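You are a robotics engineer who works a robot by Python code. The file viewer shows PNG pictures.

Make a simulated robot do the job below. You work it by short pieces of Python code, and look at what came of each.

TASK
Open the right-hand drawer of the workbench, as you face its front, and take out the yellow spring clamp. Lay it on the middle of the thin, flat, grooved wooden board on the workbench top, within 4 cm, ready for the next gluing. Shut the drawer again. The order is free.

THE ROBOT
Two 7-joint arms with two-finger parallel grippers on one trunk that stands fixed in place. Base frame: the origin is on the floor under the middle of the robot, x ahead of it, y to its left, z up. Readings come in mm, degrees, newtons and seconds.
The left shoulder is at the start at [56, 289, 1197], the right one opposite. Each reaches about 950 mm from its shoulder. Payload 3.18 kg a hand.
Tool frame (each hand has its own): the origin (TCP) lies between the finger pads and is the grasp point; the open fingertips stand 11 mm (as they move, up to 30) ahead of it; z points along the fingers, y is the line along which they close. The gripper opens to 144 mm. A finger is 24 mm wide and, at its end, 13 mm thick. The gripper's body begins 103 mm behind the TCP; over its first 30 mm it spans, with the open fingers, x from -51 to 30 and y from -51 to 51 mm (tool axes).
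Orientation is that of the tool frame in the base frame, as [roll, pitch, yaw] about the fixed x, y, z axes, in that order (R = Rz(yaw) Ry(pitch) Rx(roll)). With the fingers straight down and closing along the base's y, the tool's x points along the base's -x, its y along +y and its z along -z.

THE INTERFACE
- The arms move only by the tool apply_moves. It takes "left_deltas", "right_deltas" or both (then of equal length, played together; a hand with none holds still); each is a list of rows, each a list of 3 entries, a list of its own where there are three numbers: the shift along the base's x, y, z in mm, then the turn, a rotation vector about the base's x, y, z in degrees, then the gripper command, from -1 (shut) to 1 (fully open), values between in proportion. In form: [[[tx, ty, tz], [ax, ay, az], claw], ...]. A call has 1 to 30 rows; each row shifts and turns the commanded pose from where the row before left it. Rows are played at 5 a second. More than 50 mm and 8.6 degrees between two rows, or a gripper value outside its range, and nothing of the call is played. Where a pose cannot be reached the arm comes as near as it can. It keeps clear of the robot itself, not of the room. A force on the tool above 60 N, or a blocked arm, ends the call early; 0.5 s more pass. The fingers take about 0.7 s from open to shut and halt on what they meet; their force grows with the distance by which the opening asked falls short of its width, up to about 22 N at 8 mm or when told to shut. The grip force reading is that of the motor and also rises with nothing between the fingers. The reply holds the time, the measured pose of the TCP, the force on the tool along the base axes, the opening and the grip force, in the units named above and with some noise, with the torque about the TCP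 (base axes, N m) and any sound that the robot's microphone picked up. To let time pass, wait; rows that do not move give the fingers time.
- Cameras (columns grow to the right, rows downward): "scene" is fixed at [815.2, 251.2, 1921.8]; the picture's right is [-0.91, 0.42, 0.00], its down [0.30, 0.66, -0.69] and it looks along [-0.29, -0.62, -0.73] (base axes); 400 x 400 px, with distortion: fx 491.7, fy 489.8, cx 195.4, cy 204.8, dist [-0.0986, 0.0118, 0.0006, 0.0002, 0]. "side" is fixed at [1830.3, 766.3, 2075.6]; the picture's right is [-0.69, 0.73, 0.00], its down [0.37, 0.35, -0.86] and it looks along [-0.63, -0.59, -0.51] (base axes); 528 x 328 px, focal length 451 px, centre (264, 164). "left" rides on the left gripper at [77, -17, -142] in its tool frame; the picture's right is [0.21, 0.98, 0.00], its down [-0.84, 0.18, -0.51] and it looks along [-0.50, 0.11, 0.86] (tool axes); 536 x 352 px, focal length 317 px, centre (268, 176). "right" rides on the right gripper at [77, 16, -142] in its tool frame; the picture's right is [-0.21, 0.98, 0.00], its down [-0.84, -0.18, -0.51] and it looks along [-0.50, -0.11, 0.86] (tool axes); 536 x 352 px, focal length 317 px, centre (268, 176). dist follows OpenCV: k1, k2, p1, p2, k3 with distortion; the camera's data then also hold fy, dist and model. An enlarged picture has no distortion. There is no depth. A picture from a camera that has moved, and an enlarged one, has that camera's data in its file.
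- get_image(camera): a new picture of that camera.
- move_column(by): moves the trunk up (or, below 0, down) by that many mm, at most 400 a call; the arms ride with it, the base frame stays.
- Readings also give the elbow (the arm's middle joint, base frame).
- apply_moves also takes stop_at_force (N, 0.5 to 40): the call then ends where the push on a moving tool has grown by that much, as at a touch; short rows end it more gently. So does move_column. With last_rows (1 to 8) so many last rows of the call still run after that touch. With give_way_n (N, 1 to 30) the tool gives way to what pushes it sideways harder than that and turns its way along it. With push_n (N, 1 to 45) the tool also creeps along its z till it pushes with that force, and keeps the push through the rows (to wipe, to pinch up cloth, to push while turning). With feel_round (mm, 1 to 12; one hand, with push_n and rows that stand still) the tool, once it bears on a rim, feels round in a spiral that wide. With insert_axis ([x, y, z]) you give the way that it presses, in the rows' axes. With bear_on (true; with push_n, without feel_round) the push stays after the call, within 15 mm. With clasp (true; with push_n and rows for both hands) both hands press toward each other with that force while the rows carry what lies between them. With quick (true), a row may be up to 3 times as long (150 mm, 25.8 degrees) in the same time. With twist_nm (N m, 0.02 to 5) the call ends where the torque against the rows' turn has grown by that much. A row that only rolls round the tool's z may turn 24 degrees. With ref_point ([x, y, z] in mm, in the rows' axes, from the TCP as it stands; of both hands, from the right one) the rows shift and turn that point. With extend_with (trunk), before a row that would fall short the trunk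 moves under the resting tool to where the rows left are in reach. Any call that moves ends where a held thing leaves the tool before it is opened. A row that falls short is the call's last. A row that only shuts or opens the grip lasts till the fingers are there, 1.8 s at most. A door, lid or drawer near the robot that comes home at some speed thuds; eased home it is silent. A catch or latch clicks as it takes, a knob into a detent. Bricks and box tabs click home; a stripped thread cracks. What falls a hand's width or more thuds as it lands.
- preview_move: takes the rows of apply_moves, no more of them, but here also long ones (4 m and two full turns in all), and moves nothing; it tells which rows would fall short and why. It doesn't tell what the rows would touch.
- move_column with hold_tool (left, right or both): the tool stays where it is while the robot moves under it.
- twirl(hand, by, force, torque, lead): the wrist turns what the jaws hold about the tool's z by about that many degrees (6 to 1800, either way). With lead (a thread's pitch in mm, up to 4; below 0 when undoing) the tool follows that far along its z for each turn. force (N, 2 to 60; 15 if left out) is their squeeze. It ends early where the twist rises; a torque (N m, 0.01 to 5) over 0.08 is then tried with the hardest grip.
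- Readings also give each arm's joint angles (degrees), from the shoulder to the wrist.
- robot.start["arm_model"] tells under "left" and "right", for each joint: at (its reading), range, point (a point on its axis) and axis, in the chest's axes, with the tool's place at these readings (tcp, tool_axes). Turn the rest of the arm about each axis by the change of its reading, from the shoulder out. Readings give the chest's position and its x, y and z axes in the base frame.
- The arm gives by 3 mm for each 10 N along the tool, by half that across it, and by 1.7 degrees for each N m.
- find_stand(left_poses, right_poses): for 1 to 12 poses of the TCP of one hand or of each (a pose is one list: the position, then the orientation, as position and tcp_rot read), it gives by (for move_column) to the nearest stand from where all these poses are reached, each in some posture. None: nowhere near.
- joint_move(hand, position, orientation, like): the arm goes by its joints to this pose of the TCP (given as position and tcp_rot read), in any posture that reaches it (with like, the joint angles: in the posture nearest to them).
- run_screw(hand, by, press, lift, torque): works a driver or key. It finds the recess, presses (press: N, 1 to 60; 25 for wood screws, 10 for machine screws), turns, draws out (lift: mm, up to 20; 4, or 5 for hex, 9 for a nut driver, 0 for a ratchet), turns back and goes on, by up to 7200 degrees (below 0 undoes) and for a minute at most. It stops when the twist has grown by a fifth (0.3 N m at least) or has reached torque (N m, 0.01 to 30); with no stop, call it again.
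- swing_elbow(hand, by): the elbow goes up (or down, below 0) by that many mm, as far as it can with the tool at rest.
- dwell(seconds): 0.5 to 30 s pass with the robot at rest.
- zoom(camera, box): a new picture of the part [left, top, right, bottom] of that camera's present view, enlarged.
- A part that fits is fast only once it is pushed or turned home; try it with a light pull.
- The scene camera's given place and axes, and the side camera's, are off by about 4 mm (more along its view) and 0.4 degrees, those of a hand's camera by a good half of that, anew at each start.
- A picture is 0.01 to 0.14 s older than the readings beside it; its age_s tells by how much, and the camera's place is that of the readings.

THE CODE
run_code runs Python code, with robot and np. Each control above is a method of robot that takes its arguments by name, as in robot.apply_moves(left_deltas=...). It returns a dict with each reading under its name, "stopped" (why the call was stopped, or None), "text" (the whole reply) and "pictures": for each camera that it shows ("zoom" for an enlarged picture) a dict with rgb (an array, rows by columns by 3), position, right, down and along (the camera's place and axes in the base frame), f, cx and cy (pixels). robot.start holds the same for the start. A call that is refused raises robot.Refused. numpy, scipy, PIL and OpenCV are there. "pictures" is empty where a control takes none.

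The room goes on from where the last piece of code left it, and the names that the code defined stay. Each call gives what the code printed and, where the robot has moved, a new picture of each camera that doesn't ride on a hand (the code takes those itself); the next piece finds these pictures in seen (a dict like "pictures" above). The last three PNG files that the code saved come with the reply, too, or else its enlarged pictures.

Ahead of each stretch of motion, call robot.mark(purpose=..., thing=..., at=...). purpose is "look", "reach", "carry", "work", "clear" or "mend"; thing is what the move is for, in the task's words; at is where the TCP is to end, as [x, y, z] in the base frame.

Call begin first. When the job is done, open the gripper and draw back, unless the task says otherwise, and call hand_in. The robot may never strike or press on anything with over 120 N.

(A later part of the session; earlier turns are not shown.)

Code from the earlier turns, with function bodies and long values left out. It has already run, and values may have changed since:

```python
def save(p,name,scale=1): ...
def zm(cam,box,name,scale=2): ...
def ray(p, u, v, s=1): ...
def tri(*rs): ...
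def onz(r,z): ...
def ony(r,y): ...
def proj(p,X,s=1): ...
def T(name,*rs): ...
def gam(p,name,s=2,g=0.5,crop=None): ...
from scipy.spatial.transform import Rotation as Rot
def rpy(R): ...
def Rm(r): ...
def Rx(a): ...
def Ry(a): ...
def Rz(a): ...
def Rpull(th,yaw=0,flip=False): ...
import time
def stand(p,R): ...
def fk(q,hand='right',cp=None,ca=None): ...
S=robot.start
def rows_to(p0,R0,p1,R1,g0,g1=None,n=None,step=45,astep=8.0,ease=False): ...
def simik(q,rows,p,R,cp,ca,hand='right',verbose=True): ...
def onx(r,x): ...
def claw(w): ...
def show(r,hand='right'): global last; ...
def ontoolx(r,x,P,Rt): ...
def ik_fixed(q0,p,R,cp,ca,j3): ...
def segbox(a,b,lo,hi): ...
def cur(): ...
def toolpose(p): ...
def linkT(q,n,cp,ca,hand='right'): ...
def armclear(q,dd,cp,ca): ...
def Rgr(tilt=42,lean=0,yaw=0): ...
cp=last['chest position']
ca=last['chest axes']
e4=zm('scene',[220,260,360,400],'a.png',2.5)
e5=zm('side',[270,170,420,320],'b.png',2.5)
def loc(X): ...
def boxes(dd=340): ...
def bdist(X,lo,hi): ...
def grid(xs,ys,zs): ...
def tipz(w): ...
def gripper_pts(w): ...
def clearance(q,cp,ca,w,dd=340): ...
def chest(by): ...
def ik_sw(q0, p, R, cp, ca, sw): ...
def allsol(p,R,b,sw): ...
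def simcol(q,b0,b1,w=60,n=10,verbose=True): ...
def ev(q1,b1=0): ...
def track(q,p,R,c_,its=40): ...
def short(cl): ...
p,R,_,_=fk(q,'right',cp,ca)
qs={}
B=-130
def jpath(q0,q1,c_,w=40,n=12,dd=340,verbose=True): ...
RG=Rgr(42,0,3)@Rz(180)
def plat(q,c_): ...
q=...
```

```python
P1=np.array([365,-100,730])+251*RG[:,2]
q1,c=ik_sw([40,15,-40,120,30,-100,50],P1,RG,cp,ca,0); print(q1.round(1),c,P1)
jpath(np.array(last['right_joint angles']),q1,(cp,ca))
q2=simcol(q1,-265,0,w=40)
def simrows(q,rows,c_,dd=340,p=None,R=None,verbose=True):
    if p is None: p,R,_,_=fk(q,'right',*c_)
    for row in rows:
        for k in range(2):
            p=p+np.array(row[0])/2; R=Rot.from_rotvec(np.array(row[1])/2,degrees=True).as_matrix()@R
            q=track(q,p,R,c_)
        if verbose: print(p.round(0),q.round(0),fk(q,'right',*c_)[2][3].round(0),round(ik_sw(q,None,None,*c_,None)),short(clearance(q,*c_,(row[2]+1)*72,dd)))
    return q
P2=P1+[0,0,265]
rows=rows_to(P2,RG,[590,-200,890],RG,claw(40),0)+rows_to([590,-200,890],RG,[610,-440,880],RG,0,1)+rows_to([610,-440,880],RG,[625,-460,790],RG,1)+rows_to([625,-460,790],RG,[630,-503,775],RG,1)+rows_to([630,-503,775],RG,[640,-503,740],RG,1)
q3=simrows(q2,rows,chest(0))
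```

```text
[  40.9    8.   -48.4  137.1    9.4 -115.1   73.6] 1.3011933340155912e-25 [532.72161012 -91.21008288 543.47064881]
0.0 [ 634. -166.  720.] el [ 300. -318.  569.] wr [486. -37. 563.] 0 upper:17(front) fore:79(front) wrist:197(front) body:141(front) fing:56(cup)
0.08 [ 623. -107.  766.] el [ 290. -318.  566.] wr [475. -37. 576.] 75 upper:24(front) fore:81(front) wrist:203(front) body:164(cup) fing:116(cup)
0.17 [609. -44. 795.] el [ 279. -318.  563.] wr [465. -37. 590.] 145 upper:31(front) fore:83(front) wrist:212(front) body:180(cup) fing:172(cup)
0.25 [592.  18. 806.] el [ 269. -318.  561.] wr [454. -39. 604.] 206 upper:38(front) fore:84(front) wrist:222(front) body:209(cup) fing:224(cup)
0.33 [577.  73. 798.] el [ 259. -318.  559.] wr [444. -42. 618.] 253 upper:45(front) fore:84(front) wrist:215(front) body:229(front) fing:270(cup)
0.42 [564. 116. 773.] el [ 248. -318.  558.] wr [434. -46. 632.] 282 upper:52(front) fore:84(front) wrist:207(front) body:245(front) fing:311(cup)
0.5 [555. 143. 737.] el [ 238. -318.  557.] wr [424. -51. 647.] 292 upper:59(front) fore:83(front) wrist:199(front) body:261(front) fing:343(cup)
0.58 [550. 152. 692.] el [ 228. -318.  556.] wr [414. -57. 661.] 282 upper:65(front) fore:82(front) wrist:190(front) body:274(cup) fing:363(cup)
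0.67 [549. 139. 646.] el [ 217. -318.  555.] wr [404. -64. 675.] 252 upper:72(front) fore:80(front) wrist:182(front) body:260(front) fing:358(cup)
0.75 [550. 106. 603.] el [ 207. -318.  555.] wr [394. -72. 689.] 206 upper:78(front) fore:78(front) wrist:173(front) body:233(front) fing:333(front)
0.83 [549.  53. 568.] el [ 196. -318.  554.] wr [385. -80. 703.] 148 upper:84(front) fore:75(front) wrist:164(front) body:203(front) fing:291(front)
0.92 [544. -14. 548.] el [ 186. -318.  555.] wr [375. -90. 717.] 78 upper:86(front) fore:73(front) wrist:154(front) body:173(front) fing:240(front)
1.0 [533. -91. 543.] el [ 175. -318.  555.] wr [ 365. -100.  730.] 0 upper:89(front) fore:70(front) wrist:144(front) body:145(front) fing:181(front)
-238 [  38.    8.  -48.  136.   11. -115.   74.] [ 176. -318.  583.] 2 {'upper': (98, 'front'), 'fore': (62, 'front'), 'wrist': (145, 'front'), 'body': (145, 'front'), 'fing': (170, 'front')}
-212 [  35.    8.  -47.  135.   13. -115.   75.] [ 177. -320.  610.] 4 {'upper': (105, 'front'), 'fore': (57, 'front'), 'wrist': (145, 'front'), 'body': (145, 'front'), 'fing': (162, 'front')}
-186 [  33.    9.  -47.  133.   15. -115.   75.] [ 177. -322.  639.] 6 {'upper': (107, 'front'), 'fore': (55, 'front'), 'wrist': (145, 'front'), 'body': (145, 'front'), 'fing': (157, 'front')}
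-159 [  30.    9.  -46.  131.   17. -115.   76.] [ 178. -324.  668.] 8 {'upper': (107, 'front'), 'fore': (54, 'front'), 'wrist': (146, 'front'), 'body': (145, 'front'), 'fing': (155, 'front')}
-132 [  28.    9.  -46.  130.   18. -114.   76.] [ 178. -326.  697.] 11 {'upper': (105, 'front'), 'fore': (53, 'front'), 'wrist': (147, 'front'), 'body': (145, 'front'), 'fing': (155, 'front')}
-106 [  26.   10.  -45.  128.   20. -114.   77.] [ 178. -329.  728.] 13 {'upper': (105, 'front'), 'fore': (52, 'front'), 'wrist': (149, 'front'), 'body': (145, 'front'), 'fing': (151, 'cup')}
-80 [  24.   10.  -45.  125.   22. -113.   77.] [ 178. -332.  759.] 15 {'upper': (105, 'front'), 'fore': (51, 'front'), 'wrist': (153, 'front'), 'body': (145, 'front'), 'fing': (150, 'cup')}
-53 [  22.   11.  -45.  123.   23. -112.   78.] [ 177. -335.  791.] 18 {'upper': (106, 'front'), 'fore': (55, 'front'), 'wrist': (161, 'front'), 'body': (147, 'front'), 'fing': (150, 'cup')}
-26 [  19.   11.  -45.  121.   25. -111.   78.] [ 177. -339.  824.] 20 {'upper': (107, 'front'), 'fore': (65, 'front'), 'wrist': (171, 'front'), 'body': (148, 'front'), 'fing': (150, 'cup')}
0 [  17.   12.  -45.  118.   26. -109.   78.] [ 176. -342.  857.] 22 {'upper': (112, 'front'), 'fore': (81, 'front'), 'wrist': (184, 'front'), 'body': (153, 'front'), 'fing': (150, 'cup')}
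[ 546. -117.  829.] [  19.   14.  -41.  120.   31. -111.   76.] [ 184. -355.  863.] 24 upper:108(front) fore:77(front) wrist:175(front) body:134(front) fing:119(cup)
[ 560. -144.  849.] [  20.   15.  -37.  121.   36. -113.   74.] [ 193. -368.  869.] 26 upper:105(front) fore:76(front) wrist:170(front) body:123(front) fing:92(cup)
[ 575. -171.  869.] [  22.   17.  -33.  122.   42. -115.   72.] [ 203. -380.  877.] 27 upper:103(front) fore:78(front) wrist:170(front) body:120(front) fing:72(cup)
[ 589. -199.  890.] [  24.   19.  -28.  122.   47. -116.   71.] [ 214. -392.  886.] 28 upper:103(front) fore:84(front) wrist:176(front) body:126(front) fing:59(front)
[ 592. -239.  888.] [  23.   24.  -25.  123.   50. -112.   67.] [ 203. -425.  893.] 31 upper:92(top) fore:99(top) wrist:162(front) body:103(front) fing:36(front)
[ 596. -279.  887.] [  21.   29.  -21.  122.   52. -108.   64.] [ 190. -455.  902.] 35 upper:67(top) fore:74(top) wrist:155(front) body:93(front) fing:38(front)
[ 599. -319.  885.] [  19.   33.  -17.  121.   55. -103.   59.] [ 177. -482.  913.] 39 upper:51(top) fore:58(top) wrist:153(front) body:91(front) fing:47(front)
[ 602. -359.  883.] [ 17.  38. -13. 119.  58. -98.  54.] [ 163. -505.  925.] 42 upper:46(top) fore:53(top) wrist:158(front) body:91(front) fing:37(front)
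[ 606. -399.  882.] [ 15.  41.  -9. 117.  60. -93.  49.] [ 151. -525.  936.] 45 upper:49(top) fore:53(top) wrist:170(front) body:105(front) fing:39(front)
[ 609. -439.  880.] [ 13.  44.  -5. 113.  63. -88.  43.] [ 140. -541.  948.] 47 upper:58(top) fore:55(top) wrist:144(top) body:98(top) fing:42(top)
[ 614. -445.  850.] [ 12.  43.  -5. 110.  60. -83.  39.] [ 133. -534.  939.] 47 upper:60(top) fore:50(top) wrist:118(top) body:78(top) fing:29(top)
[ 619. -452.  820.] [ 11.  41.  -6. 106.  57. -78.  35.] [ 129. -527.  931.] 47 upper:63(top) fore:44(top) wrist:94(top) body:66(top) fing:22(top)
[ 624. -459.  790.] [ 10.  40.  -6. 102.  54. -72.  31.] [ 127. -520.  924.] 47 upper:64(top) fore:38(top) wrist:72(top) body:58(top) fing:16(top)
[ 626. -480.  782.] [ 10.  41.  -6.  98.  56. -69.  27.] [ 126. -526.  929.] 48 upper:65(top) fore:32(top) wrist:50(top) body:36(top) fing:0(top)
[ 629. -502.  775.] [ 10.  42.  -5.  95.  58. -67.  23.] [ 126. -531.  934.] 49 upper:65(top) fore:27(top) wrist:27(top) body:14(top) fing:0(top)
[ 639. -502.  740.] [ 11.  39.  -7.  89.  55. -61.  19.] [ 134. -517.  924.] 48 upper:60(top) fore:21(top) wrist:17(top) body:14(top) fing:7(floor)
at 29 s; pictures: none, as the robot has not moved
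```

```python
q1=np.array([40.9,8,-48.4,137.1,25,80,78]); P1,R1,_,_=fk(q1,'right',cp,ca); print(P1,R1[:,2],rpy(R1))
print(jpath(np.array(last['right_joint angles']),q1,(cp,ca),n=6))
q2=simcol(q1,-265,0,w=40,n=8)
q3,c=ik_sw([13,44,-5,113,63,-88,43],np.array([605,-400,890.]),RG,*chest(0),55); print(q3.round(0),c)
print(jpath(q2,q3,chest(0)))
```

```text
[ 484.15000235 -225.03049328  912.11932472] [ 0.47401182 -0.49838175  0.72586207] [-31.77, -31.37, -176.48]
0.0 [ 634. -166.  720.] el [ 300. -318.  569.] wr [486. -37. 563.] 0 upper:17(front) fore:79(front) wrist:197(front) body:141(front) fing:56(cup)
0.17 [ 611. -163.  750.] el [ 279. -318.  563.] wr [465. -37. 590.] 12 upper:31(front) fore:83(front) wrist:188(front) body:135(front) fing:56(cup)
0.33 [ 588. -166.  782.] el [ 259. -318.  559.] wr [444. -42. 618.] 18 upper:45(front) fore:84(front) wrist:177(front) body:129(front) fing:56(cup)
0.5 [ 564. -174.  814.] el [ 238. -318.  557.] wr [424. -51. 647.] 20 upper:59(front) fore:83(front) wrist:164(front) body:121(front) fing:59(cup)
0.67 [ 539. -187.  847.] el [ 217. -318.  555.] wr [404. -64. 675.] 17 upper:72(front) fore:80(front) wrist:151(front) body:109(front) fing:69(front)
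0.83 [ 512. -204.  880.] el [ 196. -318.  554.] wr [385. -80. 703.] 10 upper:84(front) fore:75(front) wrist:134(front) body:93(front) fing:62(front)
1.0 [ 484. -225.  912.] el [ 175. -317.  555.] wr [ 365. -100.  730.] 0 upper:89(front) fore:71(front) wrist:114(front) body:74(front) fing:57(front)
(17, 20)
-232 [ 38.   8. -48. 136.  27.  81.  77.] [ 177. -319.  590.] 3 {'upper': (100, 'front'), 'fore': (60, 'front'), 'wrist': (116, 'front'), 'body': (79, 'front'), 'fing': (78, 'front')}
-199 [ 35.   9. -47. 134.  29.  82.  76.] [ 179. -322.  625.] 6 {'upper': (105, 'front'), 'fore': (54, 'front'), 'wrist': (116, 'front'), 'body': (88, 'front'), 'fing': (100, 'front')}
-166 [ 31.   9. -47. 132.  31.  83.  76.] [ 181. -326.  661.] 9 {'upper': (104, 'front'), 'fore': (52, 'front'), 'wrist': (123, 'front'), 'body': (106, 'front'), 'fing': (127, 'front')}
-132 [ 29.  10. -46. 130.  33.  85.  76.] [ 181. -329.  698.] 11 {'upper': (102, 'front'), 'fore': (51, 'front'), 'wrist': (135, 'front'), 'body': (125, 'front'), 'fing': (156, 'front')}
-99 [ 26.  10. -46. 127.  35.  86.  75.] [ 181. -332.  736.] 14 {'upper': (102, 'front'), 'fore': (50, 'front'), 'wrist': (152, 'front'), 'body': (143, 'front'), 'fing': (187, 'front')}
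-66 [ 23.  11. -45. 124.  37.  88.  75.] [ 180. -336.  775.] 17 {'upper': (104, 'front'), 'fore': (51, 'front'), 'wrist': (171, 'front'), 'body': (164, 'front'), 'fing': (218, 'front')}
-33 [ 20.  11. -45. 121.  38.  89.  76.] [ 178. -339.  816.] 20 {'upper': (106, 'front'), 'fore': (61, 'front'), 'wrist': (189, 'front'), 'body': (188, 'front'), 'fing': (250, 'front')}
0 [ 17.  12. -45. 118.  40.  91.  76.] [ 175. -341.  857.] 22 {'upper': (113, 'front'), 'fore': (81, 'front'), 'wrist': (210, 'front'), 'body': (215, 'front'), 'fing': (282, 'front')}
[ 18.  50. -16. 117.  62. -87.  55.] 5.639318791443068e-26
0.0 [ 484. -224. 1177.] el [ 175. -341.  857.] wr [364. -98. 995.] 0 upper:113(front) fore:81(front) wrist:210(front) body:215(front) fing:282(front)
0.08 [ 496. -199. 1199.] el [ 175. -362.  861.] wr [ 376. -124.  991.] 35 upper:118(front) fore:73(front) wrist:188(front) body:218(front) fing:309(front)
0.17 [ 512. -170. 1206.] el [ 175. -383.  866.] wr [ 388. -151.  989.] 67 upper:126(front) fore:68(front) wrist:168(front) body:226(front) fing:330(front)
0.25 [ 531. -141. 1198.] el [ 175. -403.  872.] wr [ 398. -178.  988.] 97 upper:119(top) fore:66(front) wrist:151(front) body:234(front) fing:338(front)
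0.33 [ 552. -119. 1176.] el [ 174. -423.  880.] wr [ 407. -205.  990.] 125 upper:100(top) fore:68(front) wrist:138(front) body:214(front) fing:317(front)
0.42 [ 573. -105. 1142.] el [ 173. -442.  888.] wr [ 414. -232.  994.] 152 upper:83(top) fore:74(front) wrist:131(front) body:189(front) fing:287(front)
0.5 [ 593. -105. 1099.] el [ 171. -462.  898.] wr [ 421. -259. 1000.] 174 upper:68(top) fore:75(top) wrist:129(front) body:170(front) fing:251(front)
0.58 [ 610. -120. 1051.] el [ 169. -480.  908.] wr [ 427. -286. 1008.] 184 upper:55(top) fore:62(top) wrist:134(front) body:151(front) fing:209(front)
0.67 [ 622. -150. 1003.] el [ 167. -498.  920.] wr [ 431. -313. 1018.] 180 upper:47(top) fore:54(top) wrist:141(front) body:131(front) fing:162(front)
0.75 [ 629. -196.  959.] el [ 164. -515.  933.] wr [ 434. -338. 1030.] 159 upper:43(top) fore:50(top) wrist:139(front) body:108(front) fing:115(front)
0.83 [ 628. -255.  923.] el [ 161. -531.  946.] wr [ 437. -363. 1044.] 121 upper:45(top) fore:51(top) wrist:142(front) body:86(front) fing:65(front)
0.92 [ 620. -324.  899.] el [ 157. -547.  961.] wr [ 437. -386. 1059.] 67 upper:52(top) fore:57(top) wrist:156(front) body:92(front) fing:47(front)
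1.0 [ 605. -400.  890.] el [ 154. -562.  976.] wr [ 437. -409. 1077.] 0 upper:63(top) fore:67(top) wrist:178(top) body:113(front) fing:65(front)
(43, 184)
at 29 s; pictures: none, as the robot has not moved
```

```python
for j5,j6,j7 in ((10,70,78),(25,60,78),(40,70,78),(50,60,70),(45,50,75),(0,60,80)):
    q1=np.array([40.9,8,-48.4,137.1,j5,j6,j7]); P1,R1,_,_=fk(q1,'right',cp,ca)
    cam=P1+R1@np.array([100,16,-165]); dch=(cam-cp)@np.array(ca).T
    q2=simcol(q1,-265,0,w=40,n=5,verbose=False)
    print((j5,j6,j7),P1.round(0),R1[:,2].round(2),'cam in chest',dch.round(0),jpath(np.array(last['right_joint angles']),q1,(cp,ca),n=6,verbose=False),clearance(q1,cp,ca,40)['fing'],q2.round(0),jpath(q2,q3,chest(0),verbose=False))
```

```text
(10, 70, 78) [ 438. -177.  957.] [ 0.29 -0.31  0.91] cam in chest [ 142. -116.   19.] (17, 22) (107, 'front') [ 16.  11. -44. 118.  25.  79.  76.] (44, 188)
(25, 60, 78) [ 487. -156.  942.] [ 0.49 -0.22  0.84] cam in chest [ 149. -120.   45.] (17, 20) (117, 'front') [ 16.  11. -44. 118.  40.  69.  77.] (44, 168)
(40, 70, 78) [ 529. -195.  894.] [ 0.65 -0.38  0.66] cam in chest [ 173. -162.   58.] (17, 17) (73, 'front') [ 18.  12. -46. 118.  54.  81.  78.] (43, 154)
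(50, 60, 70) [ 552. -158.  887.] [ 0.74 -0.23  0.63] cam in chest [ 176. -142.   78.] (17, 15) (100, 'front') [ 18.  13. -46. 118.  64.  70.  72.] (41, 136)
(45, 50, 75) [ 536. -125.  912.] [ 0.68 -0.1   0.72] cam in chest [ 165. -123.   72.] (17, 17) (133, 'front') [ 17.  12. -45. 118.  58.  60.  77.] (42, 139)
(0, 60, 80) [ 415. -125.  975.] [ 0.2  -0.1   0.97] cam in chest [141. -80.  10.] (17, 19) (150, 'front') [ 15.   9. -43. 118.  15.  68.  78.] (45, 180)
at 29 s; pictures: none, as the robot has not moved
```

```python
q1=np.array([40.9,8,-48.4,136,52,68,72]); P1,R1,_,_=fk(q1,'right',cp,ca)
print(P1,jpath(np.array(last['right_joint angles']),q1,(cp,ca),n=6,verbose=False),clearance(q1,cp,ca,40))
robot.mark(purpose='reach',thing='yellow spring clamp',at=[638,-503,741])
r=robot.joint_move(hand='right',position=P1.tolist(),orientation=rpy(R1),like=q1.tolist()); show(r)
q2=simcol(r['right_joint angles'],-265,0,w=40,n=6)
```

```text
[ 563.15463258 -178.27843028  858.99034663] (17, 11) {'upper': (89, 'front'), 'fore': (72, 'front'), 'wrist': (127, 'front'), 'body': (94, 'front'), 'fing': (78, 'front')}
Traceback (most recent call last):
  File "code40", line 5, in <module>
    r=robot.joint_move(hand='right',position=P1.tolist(),orientation=rpy(R1),like=q1.tolist()); show(r)
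Refused: it found no way there; nothing moved
at 29 s; pictures: scene, side
```

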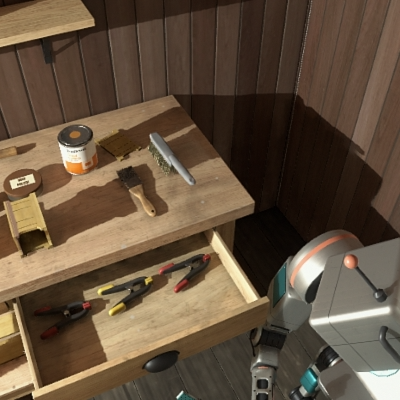

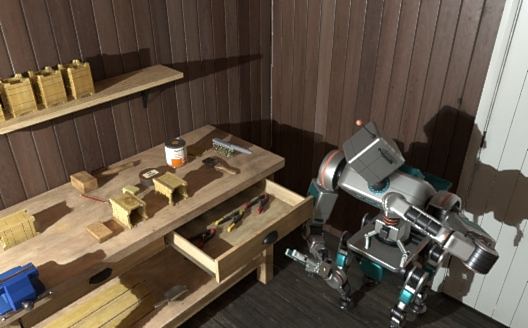

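```python
P,Rt=cur()
for qq in ([40.9,8,-48.4,136,52,68,72],[44,11,-52,130,45,75,75],[48,10,-55,122,40,85,78]):
    Pq,Rq,_,_=fk(np.array(qq,float),'right',cp,ca)
    print(qq,Pq.round(0),robot.preview_move(right_deltas=rows_to(P,Rt,Pq,Rq,claw(40)))['text'])
    simrows(np.array(last['right_joint angles']),rows_to(P,Rt,Pq,Rq,claw(40)),(cp,ca))
```

```text
[40.9, 8, -48.4, 136, 52, 68, 72] [ 563. -178.  859.] every row is in reach
[ 616. -169.  755.] [ 60.  13. -59. 106.  34. 109.  78.] [ 289. -344.  569.] 23 upper:25(front) fore:71(front) wrist:172(front) body:122(front) fing:50(cup)
[ 599. -173.  790.] [ 59.  16. -61. 117.  39. 103.  72.] [ 281. -364.  571.] 23 upper:33(front) fore:55(front) wrist:153(front) body:112(front) fing:48(cup)
[ 581. -176.  825.] [ 58.  18. -61. 127.  45.  98.  65.] [ 275. -378.  573.] 23 upper:40(front) fore:37(front) wrist:139(front) body:102(front) fing:58(cup)
[ 563. -180.  860.] [ 57.  19. -62. 136.  52.  93.  57.] [ 271. -384.  573.] 22 upper:44(front) fore:21(front) wrist:126(front) body:93(front) fing:77(front)
[44, 11, -52, 130, 45, 75, 75] [ 563. -161.  838.] every row is in reach
[ 616. -165.  750.] [ 60.  12. -60. 104.  32. 110.  79.] [ 290. -341.  568.] 23 upper:25(front) fore:74(front) wrist:178(front) body:127(front) fing:54(cup)
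[ 598. -164.  779.] [ 59.  15. -61. 113.  37. 104.  74.] [ 282. -359.  570.] 23 upper:32(front) fore:63(front) wrist:162(front) body:120(front) fing:56(cup)
[ 581. -163.  809.] [ 58.  18. -62. 122.  41.  99.  68.] [ 275. -373.  571.] 23 upper:39(front) fore:49(front) wrist:150(front) body:115(front) fing:64(cup)
[ 563. -162.  838.] [ 57.  19. -64. 130.  46.  94.  62.] [ 269. -383.  572.] 22 upper:45(front) fore:36(front) wrist:140(front) body:109(front) fing:81(cup)
[48, 10, -55, 122, 40, 85, 78] [ 574. -147.  809.] every row is in reach
[ 614. -160.  750.] [ 60.  12. -60. 104.  32. 110.  79.] [ 289. -337.  568.] 22 upper:25(front) fore:75(front) wrist:182(front) body:131(front) fing:59(cup)
[ 594. -154.  780.] [ 58.  14. -62. 114.  37. 104.  74.] [ 280. -352.  568.] 22 upper:32(front) fore:65(front) wrist:170(front) body:129(front) fing:66(cup)
[ 574. -149.  810.] [ 57.  16. -64. 122.  41.  99.  68.] [ 272. -361.  568.] 20 upper:39(front) fore:55(front) wrist:163(front) body:127(front) fing:79(cup)
at 29 s; pictures: scene, side
```

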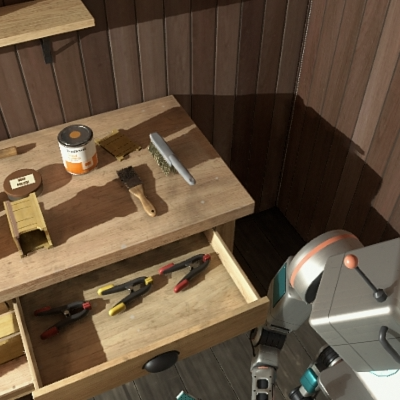

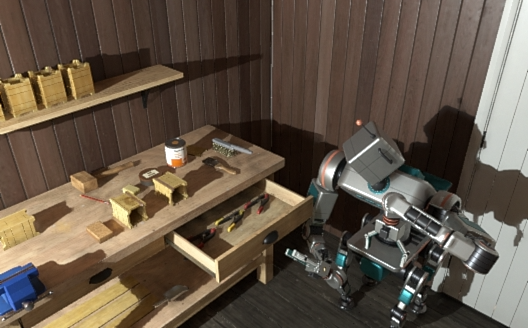

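```python
for qq in ([44,11,-52,130,48,72,74],[42,12,-52,134,48,72,74],[40,13,-50,136,48,72,74],[44,11,-55,136,48,72,74],[38,14,-50,134,48,72,74],[46,11,-58,134,48,76,74],[40,14,-55,136,48,76,74],[44,12,-60,138,52,80,74]):
    qq=np.array(qq,float); Pq,Rq,pts,_=fk(qq,'right',cp,ca)
    cam=Pq+Rq@np.array([100,16,-165]); dch=(cam-cp)@np.array(ca).T
    print(qq,Pq.round(0),'el',pts[3].round(0),'wr',pts[5].round(0),round(ik_sw(qq,None,None,cp,ca,None)),'plat',plat(qq,(cp,ca)),'cam',dch.round(0),ev(qq)[:4])
```

```text
[ 44.  11. -52. 130.  48.  72.  74.] [ 569. -150.  834.] el [ 194. -335.  556.] wr [374. -84. 691.] 5 plat (193, 101) cam [ 218. -137.   61.] (24, 33, 11, 72)
[ 42.  12. -52. 134.  48.  72.  74.] [ 554. -165.  845.] el [ 181. -341.  558.] wr [359. -95. 703.] 3 plat (199, 106) cam [ 201. -152.   56.] (25, 39, 12, 72)
[ 40.  13. -50. 136.  48.  72.  74.] [ 549. -185.  846.] el [ 169. -348.  559.] wr [ 356. -108.  705.] 3 plat (205, 112) cam [ 196. -166.   54.] (26, 40, 13, 72)
[ 44.  11. -55. 136.  48.  72.  74.] [ 542. -154.  869.] el [ 192. -334.  556.] wr [351. -87. 722.] 4 plat (192, 108) cam [ 182. -150.   59.] (24, 39, 11, 72)
[ 38.  14. -50. 134.  48.  72.  74.] [ 552. -179.  819.] el [ 157. -355.  562.] wr [ 351. -108.  686.] 2 plat (211, 104) cam [ 210. -161.   44.] (27, 46, 14, 72)
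[ 46.  11. -58. 134.  48.  76.  74.] [ 545. -140.  857.] el [ 204. -333.  556.] wr [349. -74. 716.] 5 plat (191, 102) cam [ 190. -141.   55.] (24, 36, 11, 76)
[ 40.  14. -55. 136.  48.  76.  74.] [ 539. -168.  830.] el [ 167. -353.  560.] wr [335. -97. 701.] 2 plat (210, 105) cam [ 194. -161.   40.] (26, 49, 14, 76)
[ 44.  12. -60. 138.  52.  80.  74.] [ 538. -152.  842.] el [ 190. -339.  557.] wr [326. -82. 727.] 3 plat (197, 107) cam [ 184. -163.   48.] (25, 44, 12, 80)
at 29 s; pictures: none, as the robot has not moved
```

```python
q1=np.array([39.5,14,-54,133,48,76,74]); P1,R1,_,_=fk(q1,'right',cp,ca); print(ev(q1))
try:
    r=robot.joint_move(hand='right',position=P1.tolist(),orientation=rpy(R1),like=q1.tolist()); show(r)
    q2=simcol(r['right_joint angles'],-265,0,w=40,n=6)
except robot.Refused as e: print(e)
```

```text
(26, 49, 14, 76, array([ 19.,  18., -55., 116.,  64.,  86.,  75.]))
it found no way there; nothing moved
at 29 s; pictures: scene, side
```

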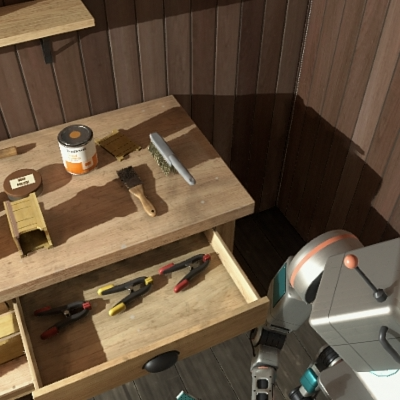

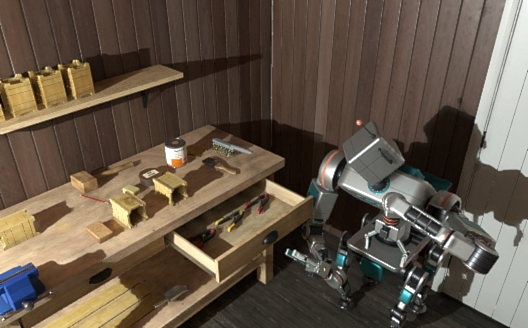

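```python
q0=np.array(last['right_joint angles']); p0,R0,pts0,_=fk(q0,'right',cp,ca)
for wr in ([400,-100,630],[360,-95,690]):
  a=np.array(wr)-pts0[1]; a/=np.linalg.norm(a)
  for roll in (0,-25,-50,25):
    Rq=Rot.from_rotvec(a*roll,degrees=True).as_matrix()@R1; Pq=np.array(wr)+251*Rq[:,2]
    q=simrows(q0,rows_to(p0,R0,Pq,Rq,claw(40)),(cp,ca),verbose=False)
    print(wr,roll,Pq.round(0),Rq[:,2].round(2),q.round(0),fk(q,'right',cp,ca)[2][3].round(0),round(ik_sw(q,None,None,cp,ca,None)),short(clearance(q,cp,ca,40)),ev(q)[1:4])
```

```text
[400, -100, 630] 0 [ 606. -169.  755.] [ 0.82 -0.28  0.5 ] [ 58.  24. -64. 121.  51.  99.  72.] [ 275. -410.  582.] 29 upper:45(side) fore:45(front) wrist:132(front) body:97(front) fing:53(cup) (-36, 24, 99)
[400, -100, 630] -25 [582. -74. 801.] [0.73 0.1  0.68] [ 69.  27. -76. 121.  51.  84.  80.] [ 329. -429.  607.] 41 upper:0(side) fore:28(front) wrist:152(front) body:140(front) fing:145(cup) (-55, 25, 84)
[400, -100, 630] -50 [522.  14. 817.] [0.49 0.46 0.75] [ 79.  29. -87. 121.  48.  70.  90.] [ 376. -437.  634.] 52 upper:-42(side) fore:11(side) wrist:156(front) body:165(front) fing:230(cup) (-62, 25, 70)
[400, -100, 630] 25 [ 590. -253.  688.] [ 0.76 -0.61  0.23] [ 47.  17. -52. 121.  49. 112.  65.] [ 214. -373.  563.] 14 upper:77(front) fore:69(front) wrist:117(front) body:65(front) fing:6(front) (0, 17, 112)
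[360, -95, 690] 0 [ 566. -164.  815.] [ 0.82 -0.28  0.5 ] [ 56.  21. -65. 132.  51.  95.  61.] [ 259. -395.  574.] 22 upper:54(front) fore:35(front) wrist:132(front) body:102(front) fing:67(cup) (-13, 21, 95)
[360, -95, 690] -25 [536. -76. 868.] [0.7  0.08 0.71] [ 67.  25. -75. 132.  52.  81.  70.] [ 320. -417.  598.] 35 upper:10(side) fore:10(front) wrist:149(front) body:143(front) fing:165(front) (-47, 25, 81)
[360, -95, 690] -50 [469.   6. 892.] [0.44 0.4  0.8 ] [ 78.  27. -85. 132.  50.  65.  80.] [ 370. -426.  626.] 45 upper:-35(side) fore:-7(front) wrist:149(front) body:164(front) fing:229(front) (-62, 27, 65)
[360, -95, 690] 25 [ 556. -243.  741.] [ 0.78 -0.59  0.2 ] [ 44.  14. -54. 132.  49. 107.  54.] [ 190. -356.  560.] 7 upper:85(front) fore:68(front) wrist:114(front) body:64(front) fing:5(front) (5, 14, 107)
at 29 s; pictures: none, as the robot has not moved
```

```python
t0=time.time()
res=[]
wr=np.array([355,-95,685.])
for zd in ([0.85,-0.2,0.45],[0.97,-0.2,0.1],[0.92,-0.2,-0.3]):
    zd=np.array(zd)/np.linalg.norm(zd)
    Ra=Rot.align_vectors([zd],[R0[:,2]])[0].as_matrix()@R0
    for roll in (-30,0,30,60):
        Rq=Ra@Rz(roll); Pq=wr+251*zd
        rows=rows_to(p0,R0,Pq,Rq,claw(40))
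        q=simrows(q0,rows,(cp,ca),verbose=False)
        cam=Pq+Rq@np.array([100,16,-165]); dch=(cam-cp)@np.array(ca).T
        print(zd.round(2),roll,len(rows),'x',Rq[:,0].round(1),q.round(0),round(ik_sw(q,None,None,cp,ca,None)),'cam',dch.round(0),ev(q)[1:4],'toRG',round(np.degrees(Rot.from_matrix(RG@Rq.T).magnitude())))
print(time.time()-t0)
```

```text
[ 0.87 -0.2   0.46] -30 5 x [-0.4  0.2  0.9] [ 51.  20. -62. 132.  56.  85.  41.] 16 cam [ 221. -108.   66.] (3, 20, 85) toRG 179
[ 0.87 -0.2   0.46] 0 4 x [-0.5 -0.3  0.8] [ 58.  23. -68. 132.  55.  95.  66.] 24 cam [ 230. -158.   53.] (-19, 23, 95) toRG 157
[ 0.87 -0.2   0.46] 30 5 x [-0.4 -0.7  0.5] [ 64.  25. -74. 132.  54. 104.  91.] 32 cam [ 263. -196.   36.] (-38, 25, 104) toRG 134
[ 0.87 -0.2   0.46] 60 9 x [-0.3 -1.   0.1] [ 71.  26. -80. 132.  52. 114. 116.] 39 cam [ 311. -210.   21.] (-55, 26, 114) toRG 113
[ 0.97 -0.2   0.1 ] -30 7 x [-0.1  0.   1. ] [ 50.  19. -61. 132.  74.  93.  36.] 15 cam [ 265. -123.   84.] (2, 19, 93) toRG 175
[ 0.97 -0.2   0.1 ] 0 6 x [-0.2 -0.5  0.9] [ 56.  22. -66. 132.  73. 101.  64.] 22 cam [ 275. -171.   65.] (-17, 22, 101) toRG 149
[ 0.97 -0.2   0.1 ] 30 7 x [-0.2 -0.8  0.5] [ 62.  24. -72. 132.  71. 110.  92.] 29 cam [ 305. -202.   35.] (-34, 24, 110) toRG 123
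[ 0.97 -0.2   0.1 ] 60 10 x [-0.2 -1.   0. ] [ 69.  26. -78. 132.  68. 119. 119.] 36 cam [ 346. -209.    3.] (-54, 26, 119) toRG 98
[ 0.93 -0.2  -0.3 ] -30 9 x [ 0.3 -0.1  0.9] [ 47.  18. -58. 132.  89. 104.  33.] 12 cam [ 318. -141.   81.] (8, 18, 104) toRG 167
[ 0.93 -0.2  -0.3 ] 0 8 x [ 0.1 -0.6  0.8] [ 52.  20. -62. 132.  88. 110.  63.] 17 cam [ 324. -184.   52.] (-8, 20, 110) toRG 138
[ 0.93 -0.2  -0.3 ] 30 9 x [-0.1 -0.9  0.4] [ 57.  23. -67. 132.  86. 117.  92.] 24 cam [ 343. -208.   10.] (-24, 23, 116) toRG 110
[ 0.93 -0.2  -0.3 ] 60 11 x [-0.2 -1.  -0.1] [ 64.  25. -74. 132.  84. 127. 122.] 32 cam [ 369. -205.  -36.] (-46, 25, 121) toRG 82
0.3773195743560791
at 29 s; pictures: none, as the robot has not moved
```

```python
wr=np.array([390,-72,645.]); a=wr-pts0[1]; a/=np.linalg.norm(a)
Rq=Rot.from_rotvec(a*11,degrees=True).as_matrix()@R1; Pq=wr+251*Rq[:,2]
rows=rows_to(p0,R0,Pq,Rq,claw(40),n=4)
q=simrows(q0,rows,(cp,ca))
ok=min(v[0] for v in clearance(q,cp,ca,40).values())>45
print(ok,robot.preview_move(right_deltas=rows)['text'])
if ok:
    r=robot.apply_moves(right_deltas=rows); show(r); print(short(clearance(r['right_joint angles'],cp,ca,40)))
    print(jpath(np.array(r['right_joint angles']),q1,(cp,ca),n=4))
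```

```text
[ 625. -169.  725.] [ 59.  11. -59. 101.  34. 112.  80.] [ 286. -334.  567.] 21 upper:27(front) fore:79(front) wrist:185(front) body:131(front) fing:51(cup)
[ 615. -172.  730.] [ 57.  13. -60. 108.  39. 108.  75.] [ 272. -348.  565.] 20 upper:37(front) fore:75(front) wrist:172(front) body:121(front) fing:47(cup)
[ 606. -176.  735.] [ 55.  15. -60. 115.  44. 105.  70.] [ 259. -358.  565.] 19 upper:47(front) fore:71(front) wrist:160(front) body:113(front) fing:44(cup)
[ 596. -179.  740.] [ 53.  16. -60. 121.  49. 103.  65.] [ 246. -366.  565.] 17 upper:56(front) fore:65(front) wrist:149(front) body:106(front) fing:41(cup)
False every row is in reach
at 29 s; pictures: scene, side
```

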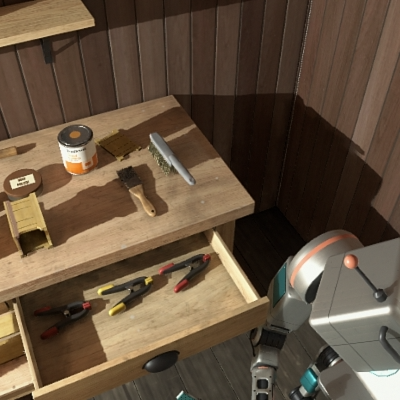

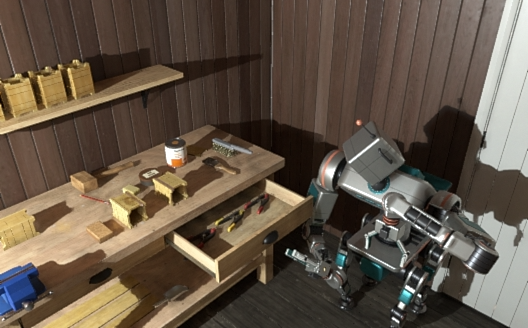

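```python
wr=np.array([382,-70,650.]); a=wr-pts0[1]; a/=np.linalg.norm(a)
Rq=Rot.from_rotvec(a*8,degrees=True).as_matrix()@R1; Pq=wr+251*Rq[:,2]
rows=rows_to(p0,R0,Pq,Rq,claw(40),n=4)
q=simrows(q0,rows,(cp,ca))
ok=min(v[0] for v in clearance(q,cp,ca,40).values())>45
if ok:
    r=robot.apply_moves(right_deltas=rows); show(r); print(short(clearance(r['right_joint angles'],cp,ca,40)))
    print(jpath(np.array(r['right_joint angles']),q1,(cp,ca),n=4))
```

```text
[ 623. -166.  728.] [ 59.  11. -59. 102.  33. 111.  80.] [ 286. -335.  567.] 22 upper:27(front) fore:78(front) wrist:185(front) body:132(front) fing:54(cup)
[ 612. -166.  737.] [ 57.  14. -60. 109.  39. 107.  75.] [ 273. -349.  566.] 21 upper:36(front) fore:74(front) wrist:173(front) body:124(front) fing:53(cup)
[ 601. -166.  745.] [ 55.  15. -61. 116.  44. 104.  70.] [ 261. -360.  565.] 19 upper:46(front) fore:69(front) wrist:162(front) body:118(front) fing:53(cup)
[ 589. -167.  753.] [ 53.  17. -62. 122.  49. 101.  65.] [ 248. -368.  565.] 18 upper:55(front) fore:63(front) wrist:152(front) body:113(front) fing:54(cup)
t 30.0 stopped None
  position [588.2, -164.2, 754.2]
  tcp_rot [-42.8, -55.8, -156.6]
  contact_force [-1.0, 0.4, -0.1]
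  torque [0.02, 0.0, 0.03]
  grip_width 39.6
  finger_force 0.0
  joint angles [58.6, 19.0, -66.9, 122.7, 47.8, 108.7, 60.0]
  elbow [278.8, -377.7, 574.1]
  chest [185.6, -1.2, 933.9] [0.6701, 0.0, -0.7423] [-13.0, 357.0]
  extra {"right joints allow a turn about the tool's z of": [150.0, 0.0]}
upper:40(front) fore:50(front) wrist:152(front) body:113(front) fing:54(cup)
0.0 [ 589. -167.  755.] el [ 277. -381.  574.] wr [382. -70. 652.] 0 upper:40(front) fore:50(front) wrist:152(front) body:113(front) fing:54(cup)
0.25 [ 577. -164.  770.] el [ 249. -374.  567.] wr [370. -73. 660.] 2 upper:55(front) fore:58(front) wrist:150(front) body:113(front) fing:60(cup)
0.5 [ 567. -162.  784.] el [ 222. -367.  562.] wr [360. -78. 669.] 2 upper:71(front) fore:67(front) wrist:145(front) body:111(front) fing:66(cup)
0.75 [ 557. -163.  797.] el [ 193. -360.  560.] wr [350. -85. 677.] 2 upper:84(front) fore:75(front) wrist:140(front) body:108(front) fing:69(cup)
1.0 [ 548. -163.  809.] el [ 165. -353.  561.] wr [342. -94. 684.] 0 upper:91(front) fore:82(front) wrist:133(front) body:103(front) fing:73(cup)
(40, 2)
at 30 s; pictures: scene, side
```

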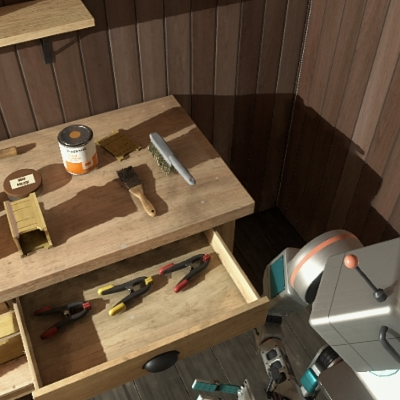

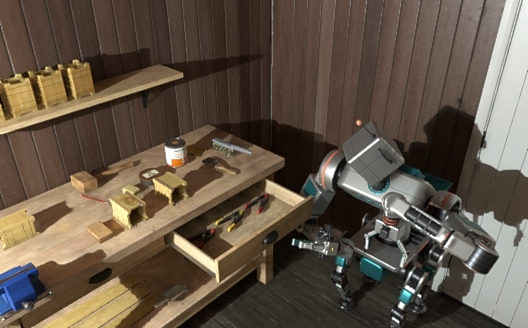

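```python
for qq in ([64.5,23.9,-9.7,72.1,27.4,114.8,143.4],[64.3,1.9,-14.3,76.1,3.4,120.5,127.4],[68.8,-6.7,-24.8,67.8,-10.2,135.4,109.7],[61.3,8.6,-57.7,94.2,27.9,115.7,83.7],last['right_joint angles'],q1):
    print(qq,plat(qq,(cp,ca)),round(ik_sw(qq,None,None,cp,ca,None)))
q=simrows(np.array(S['right_joint angles']),rows_to(S['right_position'],Rm(S['right_tcp_rot']),[590,-495,985],Rpull(45),1,claw(44),n=18),chest(0),dd=0,verbose=False); print(q.round(0),'real [36.9,17.1,-36.7,49,23.9,144.3,124.3]')
e4=zm('scene',[220,270,350,400],'a.png',2.5)
e5=zm('side',[270,170,420,320],'b.png',2.5)
```

```text
[64.5, 23.9, -9.7, 72.1, 27.4, 114.8, 143.4] (289, 306) 33
[64.3, 1.9, -14.3, 76.1, 3.4, 120.5, 127.4] (176, 177) 7
[68.8, -6.7, -24.8, 67.8, -10.2, 135.4, 109.7] (147, 147) 4
[61.3, 8.6, -57.7, 94.2, 27.9, 115.7, 83.7] (185, 144) 22
[58.6, 19.0, -66.9, 122.7, 47.8, 108.7, 60.0] (237, 124) 24
[ 39.5  14.  -54.  133.   48.   76.   74. ] (210, 96) 2
[ 33.  11. -19.  50.  19. 130. 136.] real [36.9,17.1,-36.7,49,23.9,144.3,124.3]
at 30 s; pictures: a.png, b.png
```

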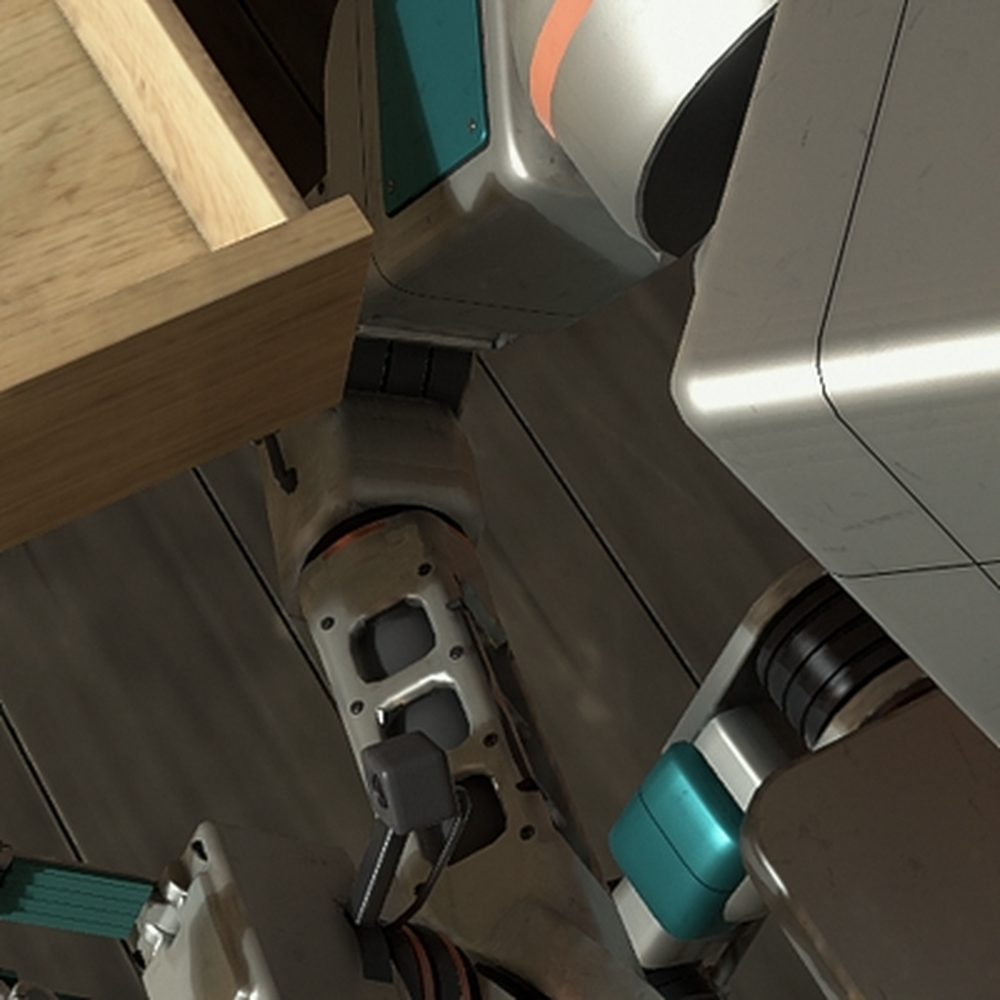

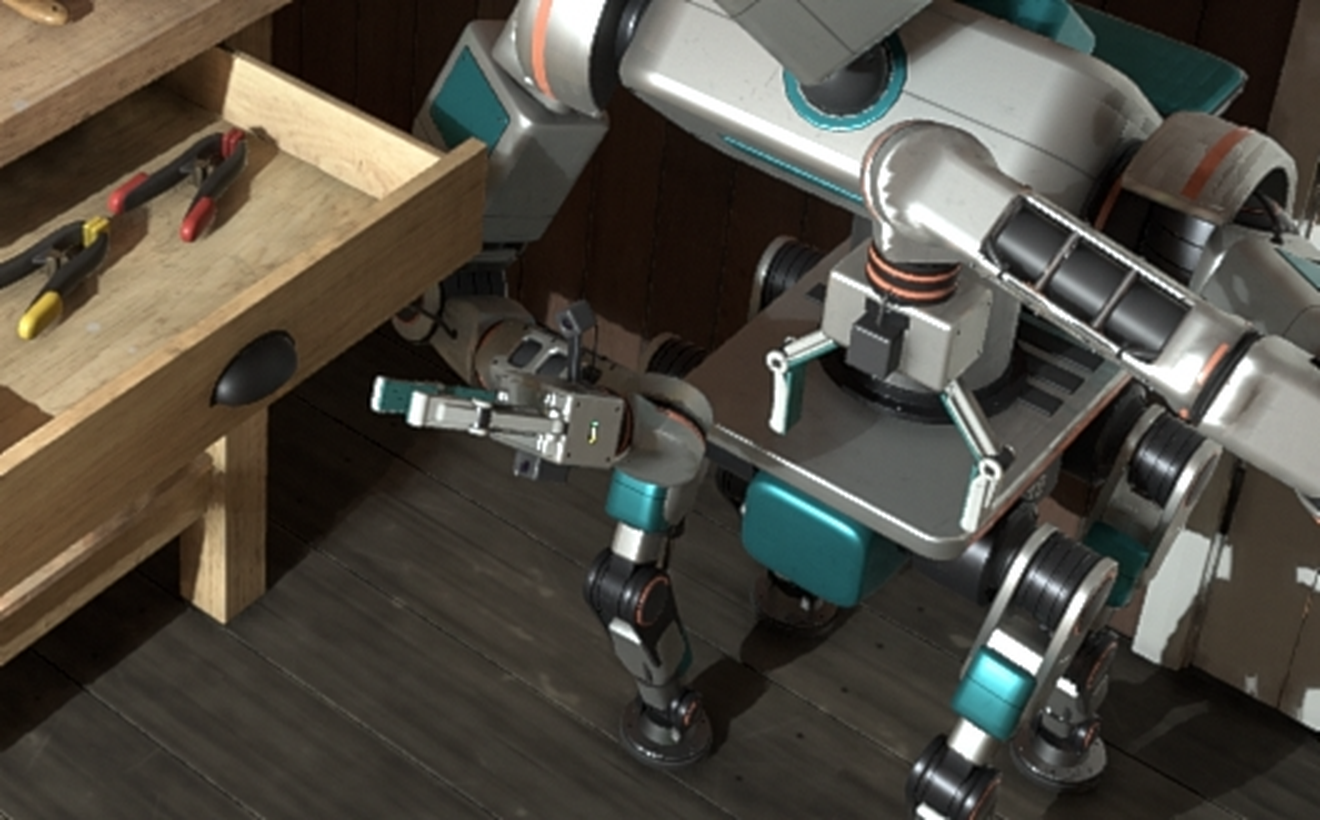

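```python
def elbow_at(sh,wr,sw,L1=365.4,L2=337.4):
    a=wr-sh; D=np.linalg.norm(a)
    if D>695 or D<270: return None
    a=a/D; x=(L1**2-L2**2+D*D)/(2*D); h=np.sqrt(L1**2-x*x)
    dn=np.array([0,0,-1.])+a*a[2]; dn/=np.linalg.norm(dn); ou=np.cross(dn,a)
    return sh+a*x+h*(dn*np.cos(np.radians(sw))+ou*np.sin(np.radians(sw)))
def shoulder(b):
    c,A=chest(b); return np.array(c)+np.array(A).T@np.array([20,-288.6,0])
ts=np.linspace(0,1,25)[:,None]
BX=boxes(340)
def armcl(sh,el,wr):
    U=sh+(el-sh)*ts; F=el+(wr-el)*ts
    return min(min(bdist(U,*BX[k]).min()-62,bdist(F,*BX[k]).min()-55) for k in ('front','side','top'))
print(elbow_at(shoulder(-265),np.array([382,-70,652.]),24))
out=[]
for mode in ('ride','hold'):
  for x in range(300,521,30):
    for y in range(-150,251,40):
      for z in range(450,801,50):
        wr=np.array([x,y,z],float); m=999; ok=True
        for b in np.linspace(-265,0 if mode=='ride' else -90,10):
            w=wr+[0,0,b+265] if mode=='ride' else wr
            sh=shoulder(b); el=elbow_at(sh,w,26+ (b+265)/265*10)
            if el is None: ok=False;break
            m=min(m,armcl(sh,el,w))
            if b==-265: pl=segbox(el,w,[-200,-140,530],[245,140,562]); e0=el
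        if ok and pl>100: out.append((round(m),mode,x,y,z,round(pl),e0.round(0).tolist()))
out.sort(reverse=True)
for o in out[:12]: print(o)
print([o for o in out if o[1]=='ride'][:5])
```

```text
[ 276.07404825 -380.72784064  574.11122161]
(67, 'ride', 300, 250, 800, 141, [336.0, -59.0, 670.0])
(67, 'ride', 300, 250, 650, 102, [314.0, -87.0, 637.0])
(67, 'hold', 300, 250, 800, 141, [336.0, -59.0, 670.0])
(66, 'ride', 300, 250, 750, 126, [330.0, -72.0, 655.0])
(66, 'ride', 300, 250, 700, 113, [323.0, -82.0, 644.0])
(66, 'hold', 300, 250, 750, 126, [330.0, -72.0, 655.0])
(64, 'ride', 330, 250, 800, 152, [347.0, -62.0, 674.0])
(64, 'ride', 330, 250, 650, 112, [324.0, -87.0, 641.0])
(64, 'hold', 330, 250, 800, 152, [347.0, -62.0, 674.0])
(63, 'ride', 330, 250, 750, 136, [340.0, -75.0, 659.0])
(63, 'ride', 330, 250, 700, 123, [333.0, -83.0, 648.0])
(63, 'hold', 330, 250, 750, 136, [340.0, -75.0, 659.0])
[(67, 'ride', 300, 250, 800, 141, [336.0, -59.0, 670.0]), (67, 'ride', 300, 250, 650, 102, [314.0, -87.0, 637.0]), (66, 'ride', 300, 250, 750, 126, [330.0, -72.0, 655.0]), (66, 'ride', 300, 250, 700, 113, [323.0, -82.0, 644.0]), (64, 'ride', 330, 250, 800, 152, [347.0, -62.0, 674.0])]
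at 30 s; pictures: none, as the robot has not moved
```

```python
out=[]
for j1 in (26,30,34,38,42):
  for j2 in (12,16,20,24):
    for j3 in (-40,-46,-52,-58,-64):
      for j4 in (136,140):
        qq=np.array([j1,j2,j3,j4,55,70,65.]); pts=fk(qq,'right',cp,ca)[2]; sw=ik_sw(qq,None,None,cp,ca,None); m=999
        for b in np.linspace(-265,0,10):
            w=pts[5]+[0,0,b+265]; sh=shoulder(b); el=elbow_at(sh,w,sw+(b+265)/265*22)
            if el is None: m=-99;break
            m=min(m,armcl(sh,el,w))
        pl=plat(qq,(cp,ca))[1]
        out.append((round(min(m,pl-65)),round(m),pl,(j1,j2,j3,j4),round(sw),pts[3].round(0).tolist(),pts[5].round(0).tolist()))
out.sort(reverse=True)
for o in out[:12]: print(o)
```

```text
(56, 58, 121, (30, 20, -46, 140), 0, [112.0, -393.0, 579.0], [321.0, -150.0, 684.0])
(56, 58, 121, (26, 16, -40, 140), -4, [89.0, -371.0, 580.0], [328.0, -157.0, 684.0])
(56, 56, 121, (38, 16, -52, 140), 2, [157.0, -367.0, 564.0], [333.0, -120.0, 712.0])
(55, 55, 121, (34, 24, -52, 140), 5, [135.0, -415.0, 582.0], [312.0, -146.0, 682.0])
(54, 54, 122, (30, 12, -40, 140), -4, [111.0, -346.0, 569.0], [348.0, -146.0, 703.0])
(53, 67, 118, (30, 16, -46, 140), -3, [110.0, -369.0, 573.0], [324.0, -137.0, 694.0])
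(53, 64, 118, (34, 20, -52, 140), 1, [134.0, -391.0, 574.0], [315.0, -133.0, 692.0])
(53, 61, 118, (34, 12, -46, 140), -3, [133.0, -344.0, 563.0], [342.0, -126.0, 714.0])
(53, 59, 118, (38, 24, -58, 140), 6, [156.0, -414.0, 578.0], [305.0, -131.0, 688.0])
(53, 56, 118, (42, 16, -58, 140), 4, [179.0, -365.0, 562.0], [323.0, -104.0, 720.0])
(52, 68, 117, (26, 12, -40, 140), -8, [87.0, -346.0, 576.0], [332.0, -146.0, 693.0])
(52, 52, 124, (34, 16, -46, 140), 1, [135.0, -369.0, 568.0], [340.0, -137.0, 703.0])
at 30 s; pictures: none, as the robot has not moved
```

```python
q1=np.array([36,17.5,-52,138.5,52,68,65]); P1,R1,_,_=fk(q1,'right',cp,ca); print(P1.round(0),R1[:,2].round(2),ev(q1),plat(q1,(cp,ca)))
print('cam in chest',((P1+R1@np.array([100,16,-165])-cp)@np.array(ca).T).round(0))
m,dev=jpath(np.array(last['right_joint angles']),q1,(cp,ca),n=4)
if m>=38:
  try:
    r=robot.joint_move(hand='right',position=P1.tolist(),orientation=rpy(R1),like=q1.tolist()); show(r)
    q2=simcol(r['right_joint angles'],-265,0,w=40,n=6)
  except robot.Refused as e: print(e)
```

```text
[ 537. -169.  823.] [ 0.84 -0.19  0.51] (48, 51, 18, 68, array([ 16.,  22., -52., 122.,  69.,  78.,  66.])) (231, 114)
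cam in chest [ 189. -156.   43.]
0.0 [ 589. -167.  755.] el [ 277. -381.  574.] wr [382. -70. 652.] 0 upper:40(front) fore:50(front) wrist:152(front) body:113(front) fing:54(cup)
0.25 [ 575. -166.  773.] el [ 244. -380.  567.] wr [366. -80. 663.] 1 upper:60(front) fore:57(front) wrist:144(front) body:109(front) fing:59(cup)
0.5 [ 562. -166.  790.] el [ 211. -378.  564.] wr [352. -92. 674.] 1 upper:78(front) fore:63(front) wrist:134(front) body:104(front) fing:63(cup)
0.75 [ 550. -168.  807.] el [ 178. -377.  565.] wr [ 339. -106.  685.] 1 upper:88(front) fore:68(front) wrist:123(front) body:98(front) fing:69(cup)
1.0 [ 537. -169.  823.] el [ 145. -376.  568.] wr [ 326. -122.  695.] 0 upper:96(front) fore:72(front) wrist:111(front) body:92(front) fing:81(cup)
t 32.0 stopped None
  position [536.8, -169.6, 823.0]
  tcp_rot [-14.6, -58.5, -175.6]
  contact_force [0.0, 0.2, -0.3]
  torque [0.01, 0.01, 0.01]
  grip_width 39.6
  finger_force 0.0
  joint angles [35.7, 17.7, -51.8, 138.9, 52.4, 67.8, 64.8]
  elbow [142.4, -377.1, 567.3]
  chest [185.6, -1.1, 933.9] [0.6703, 0.0, -0.7421] [-13.0, 357.0]
-221 [ 32.  18. -51. 137.  55.  69.  64.] [ 147. -379.  613.] 6 {'upper': (114, 'front'), 'fore': (59, 'front'), 'wrist': (111, 'front'), 'body': (93, 'front'), 'fing': (84, 'front')}
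-177 [ 28.  19. -51. 135.  58.  71.  63.] [ 152. -383.  659.] 11 {'upper': (128, 'front'), 'fore': (56, 'front'), 'wrist': (111, 'front'), 'body': (94, 'front'), 'fing': (99, 'front')}
-132 [ 25.  20. -51. 132.  61.  73.  63.] [ 155. -387.  707.] 16 {'upper': (138, 'front'), 'fore': (54, 'front'), 'wrist': (114, 'front'), 'body': (104, 'front'), 'fing': (121, 'front')}
-88 [ 22.  20. -51. 129.  64.  75.  63.] [ 157. -392.  757.] 21 {'upper': (139, 'side'), 'fore': (52, 'front'), 'wrist': (128, 'front'), 'body': (120, 'front'), 'fing': (153, 'front')}
-44 [ 18.  21. -51. 126.  67.  76.  64.] [ 158. -396.  810.] 26 {'upper': (132, 'top'), 'fore': (60, 'front'), 'wrist': (146, 'front'), 'body': (143, 'front'), 'fing': (190, 'front')}
0 [ 15.  22. -52. 122.  69.  78.  65.] [ 157. -399.  865.] 31 {'upper': (129, 'top'), 'fore': (85, 'front'), 'wrist': (171, 'front'), 'body': (175, 'front'), 'fing': (229, 'front')}
at 32 s; pictures: scene, side
```

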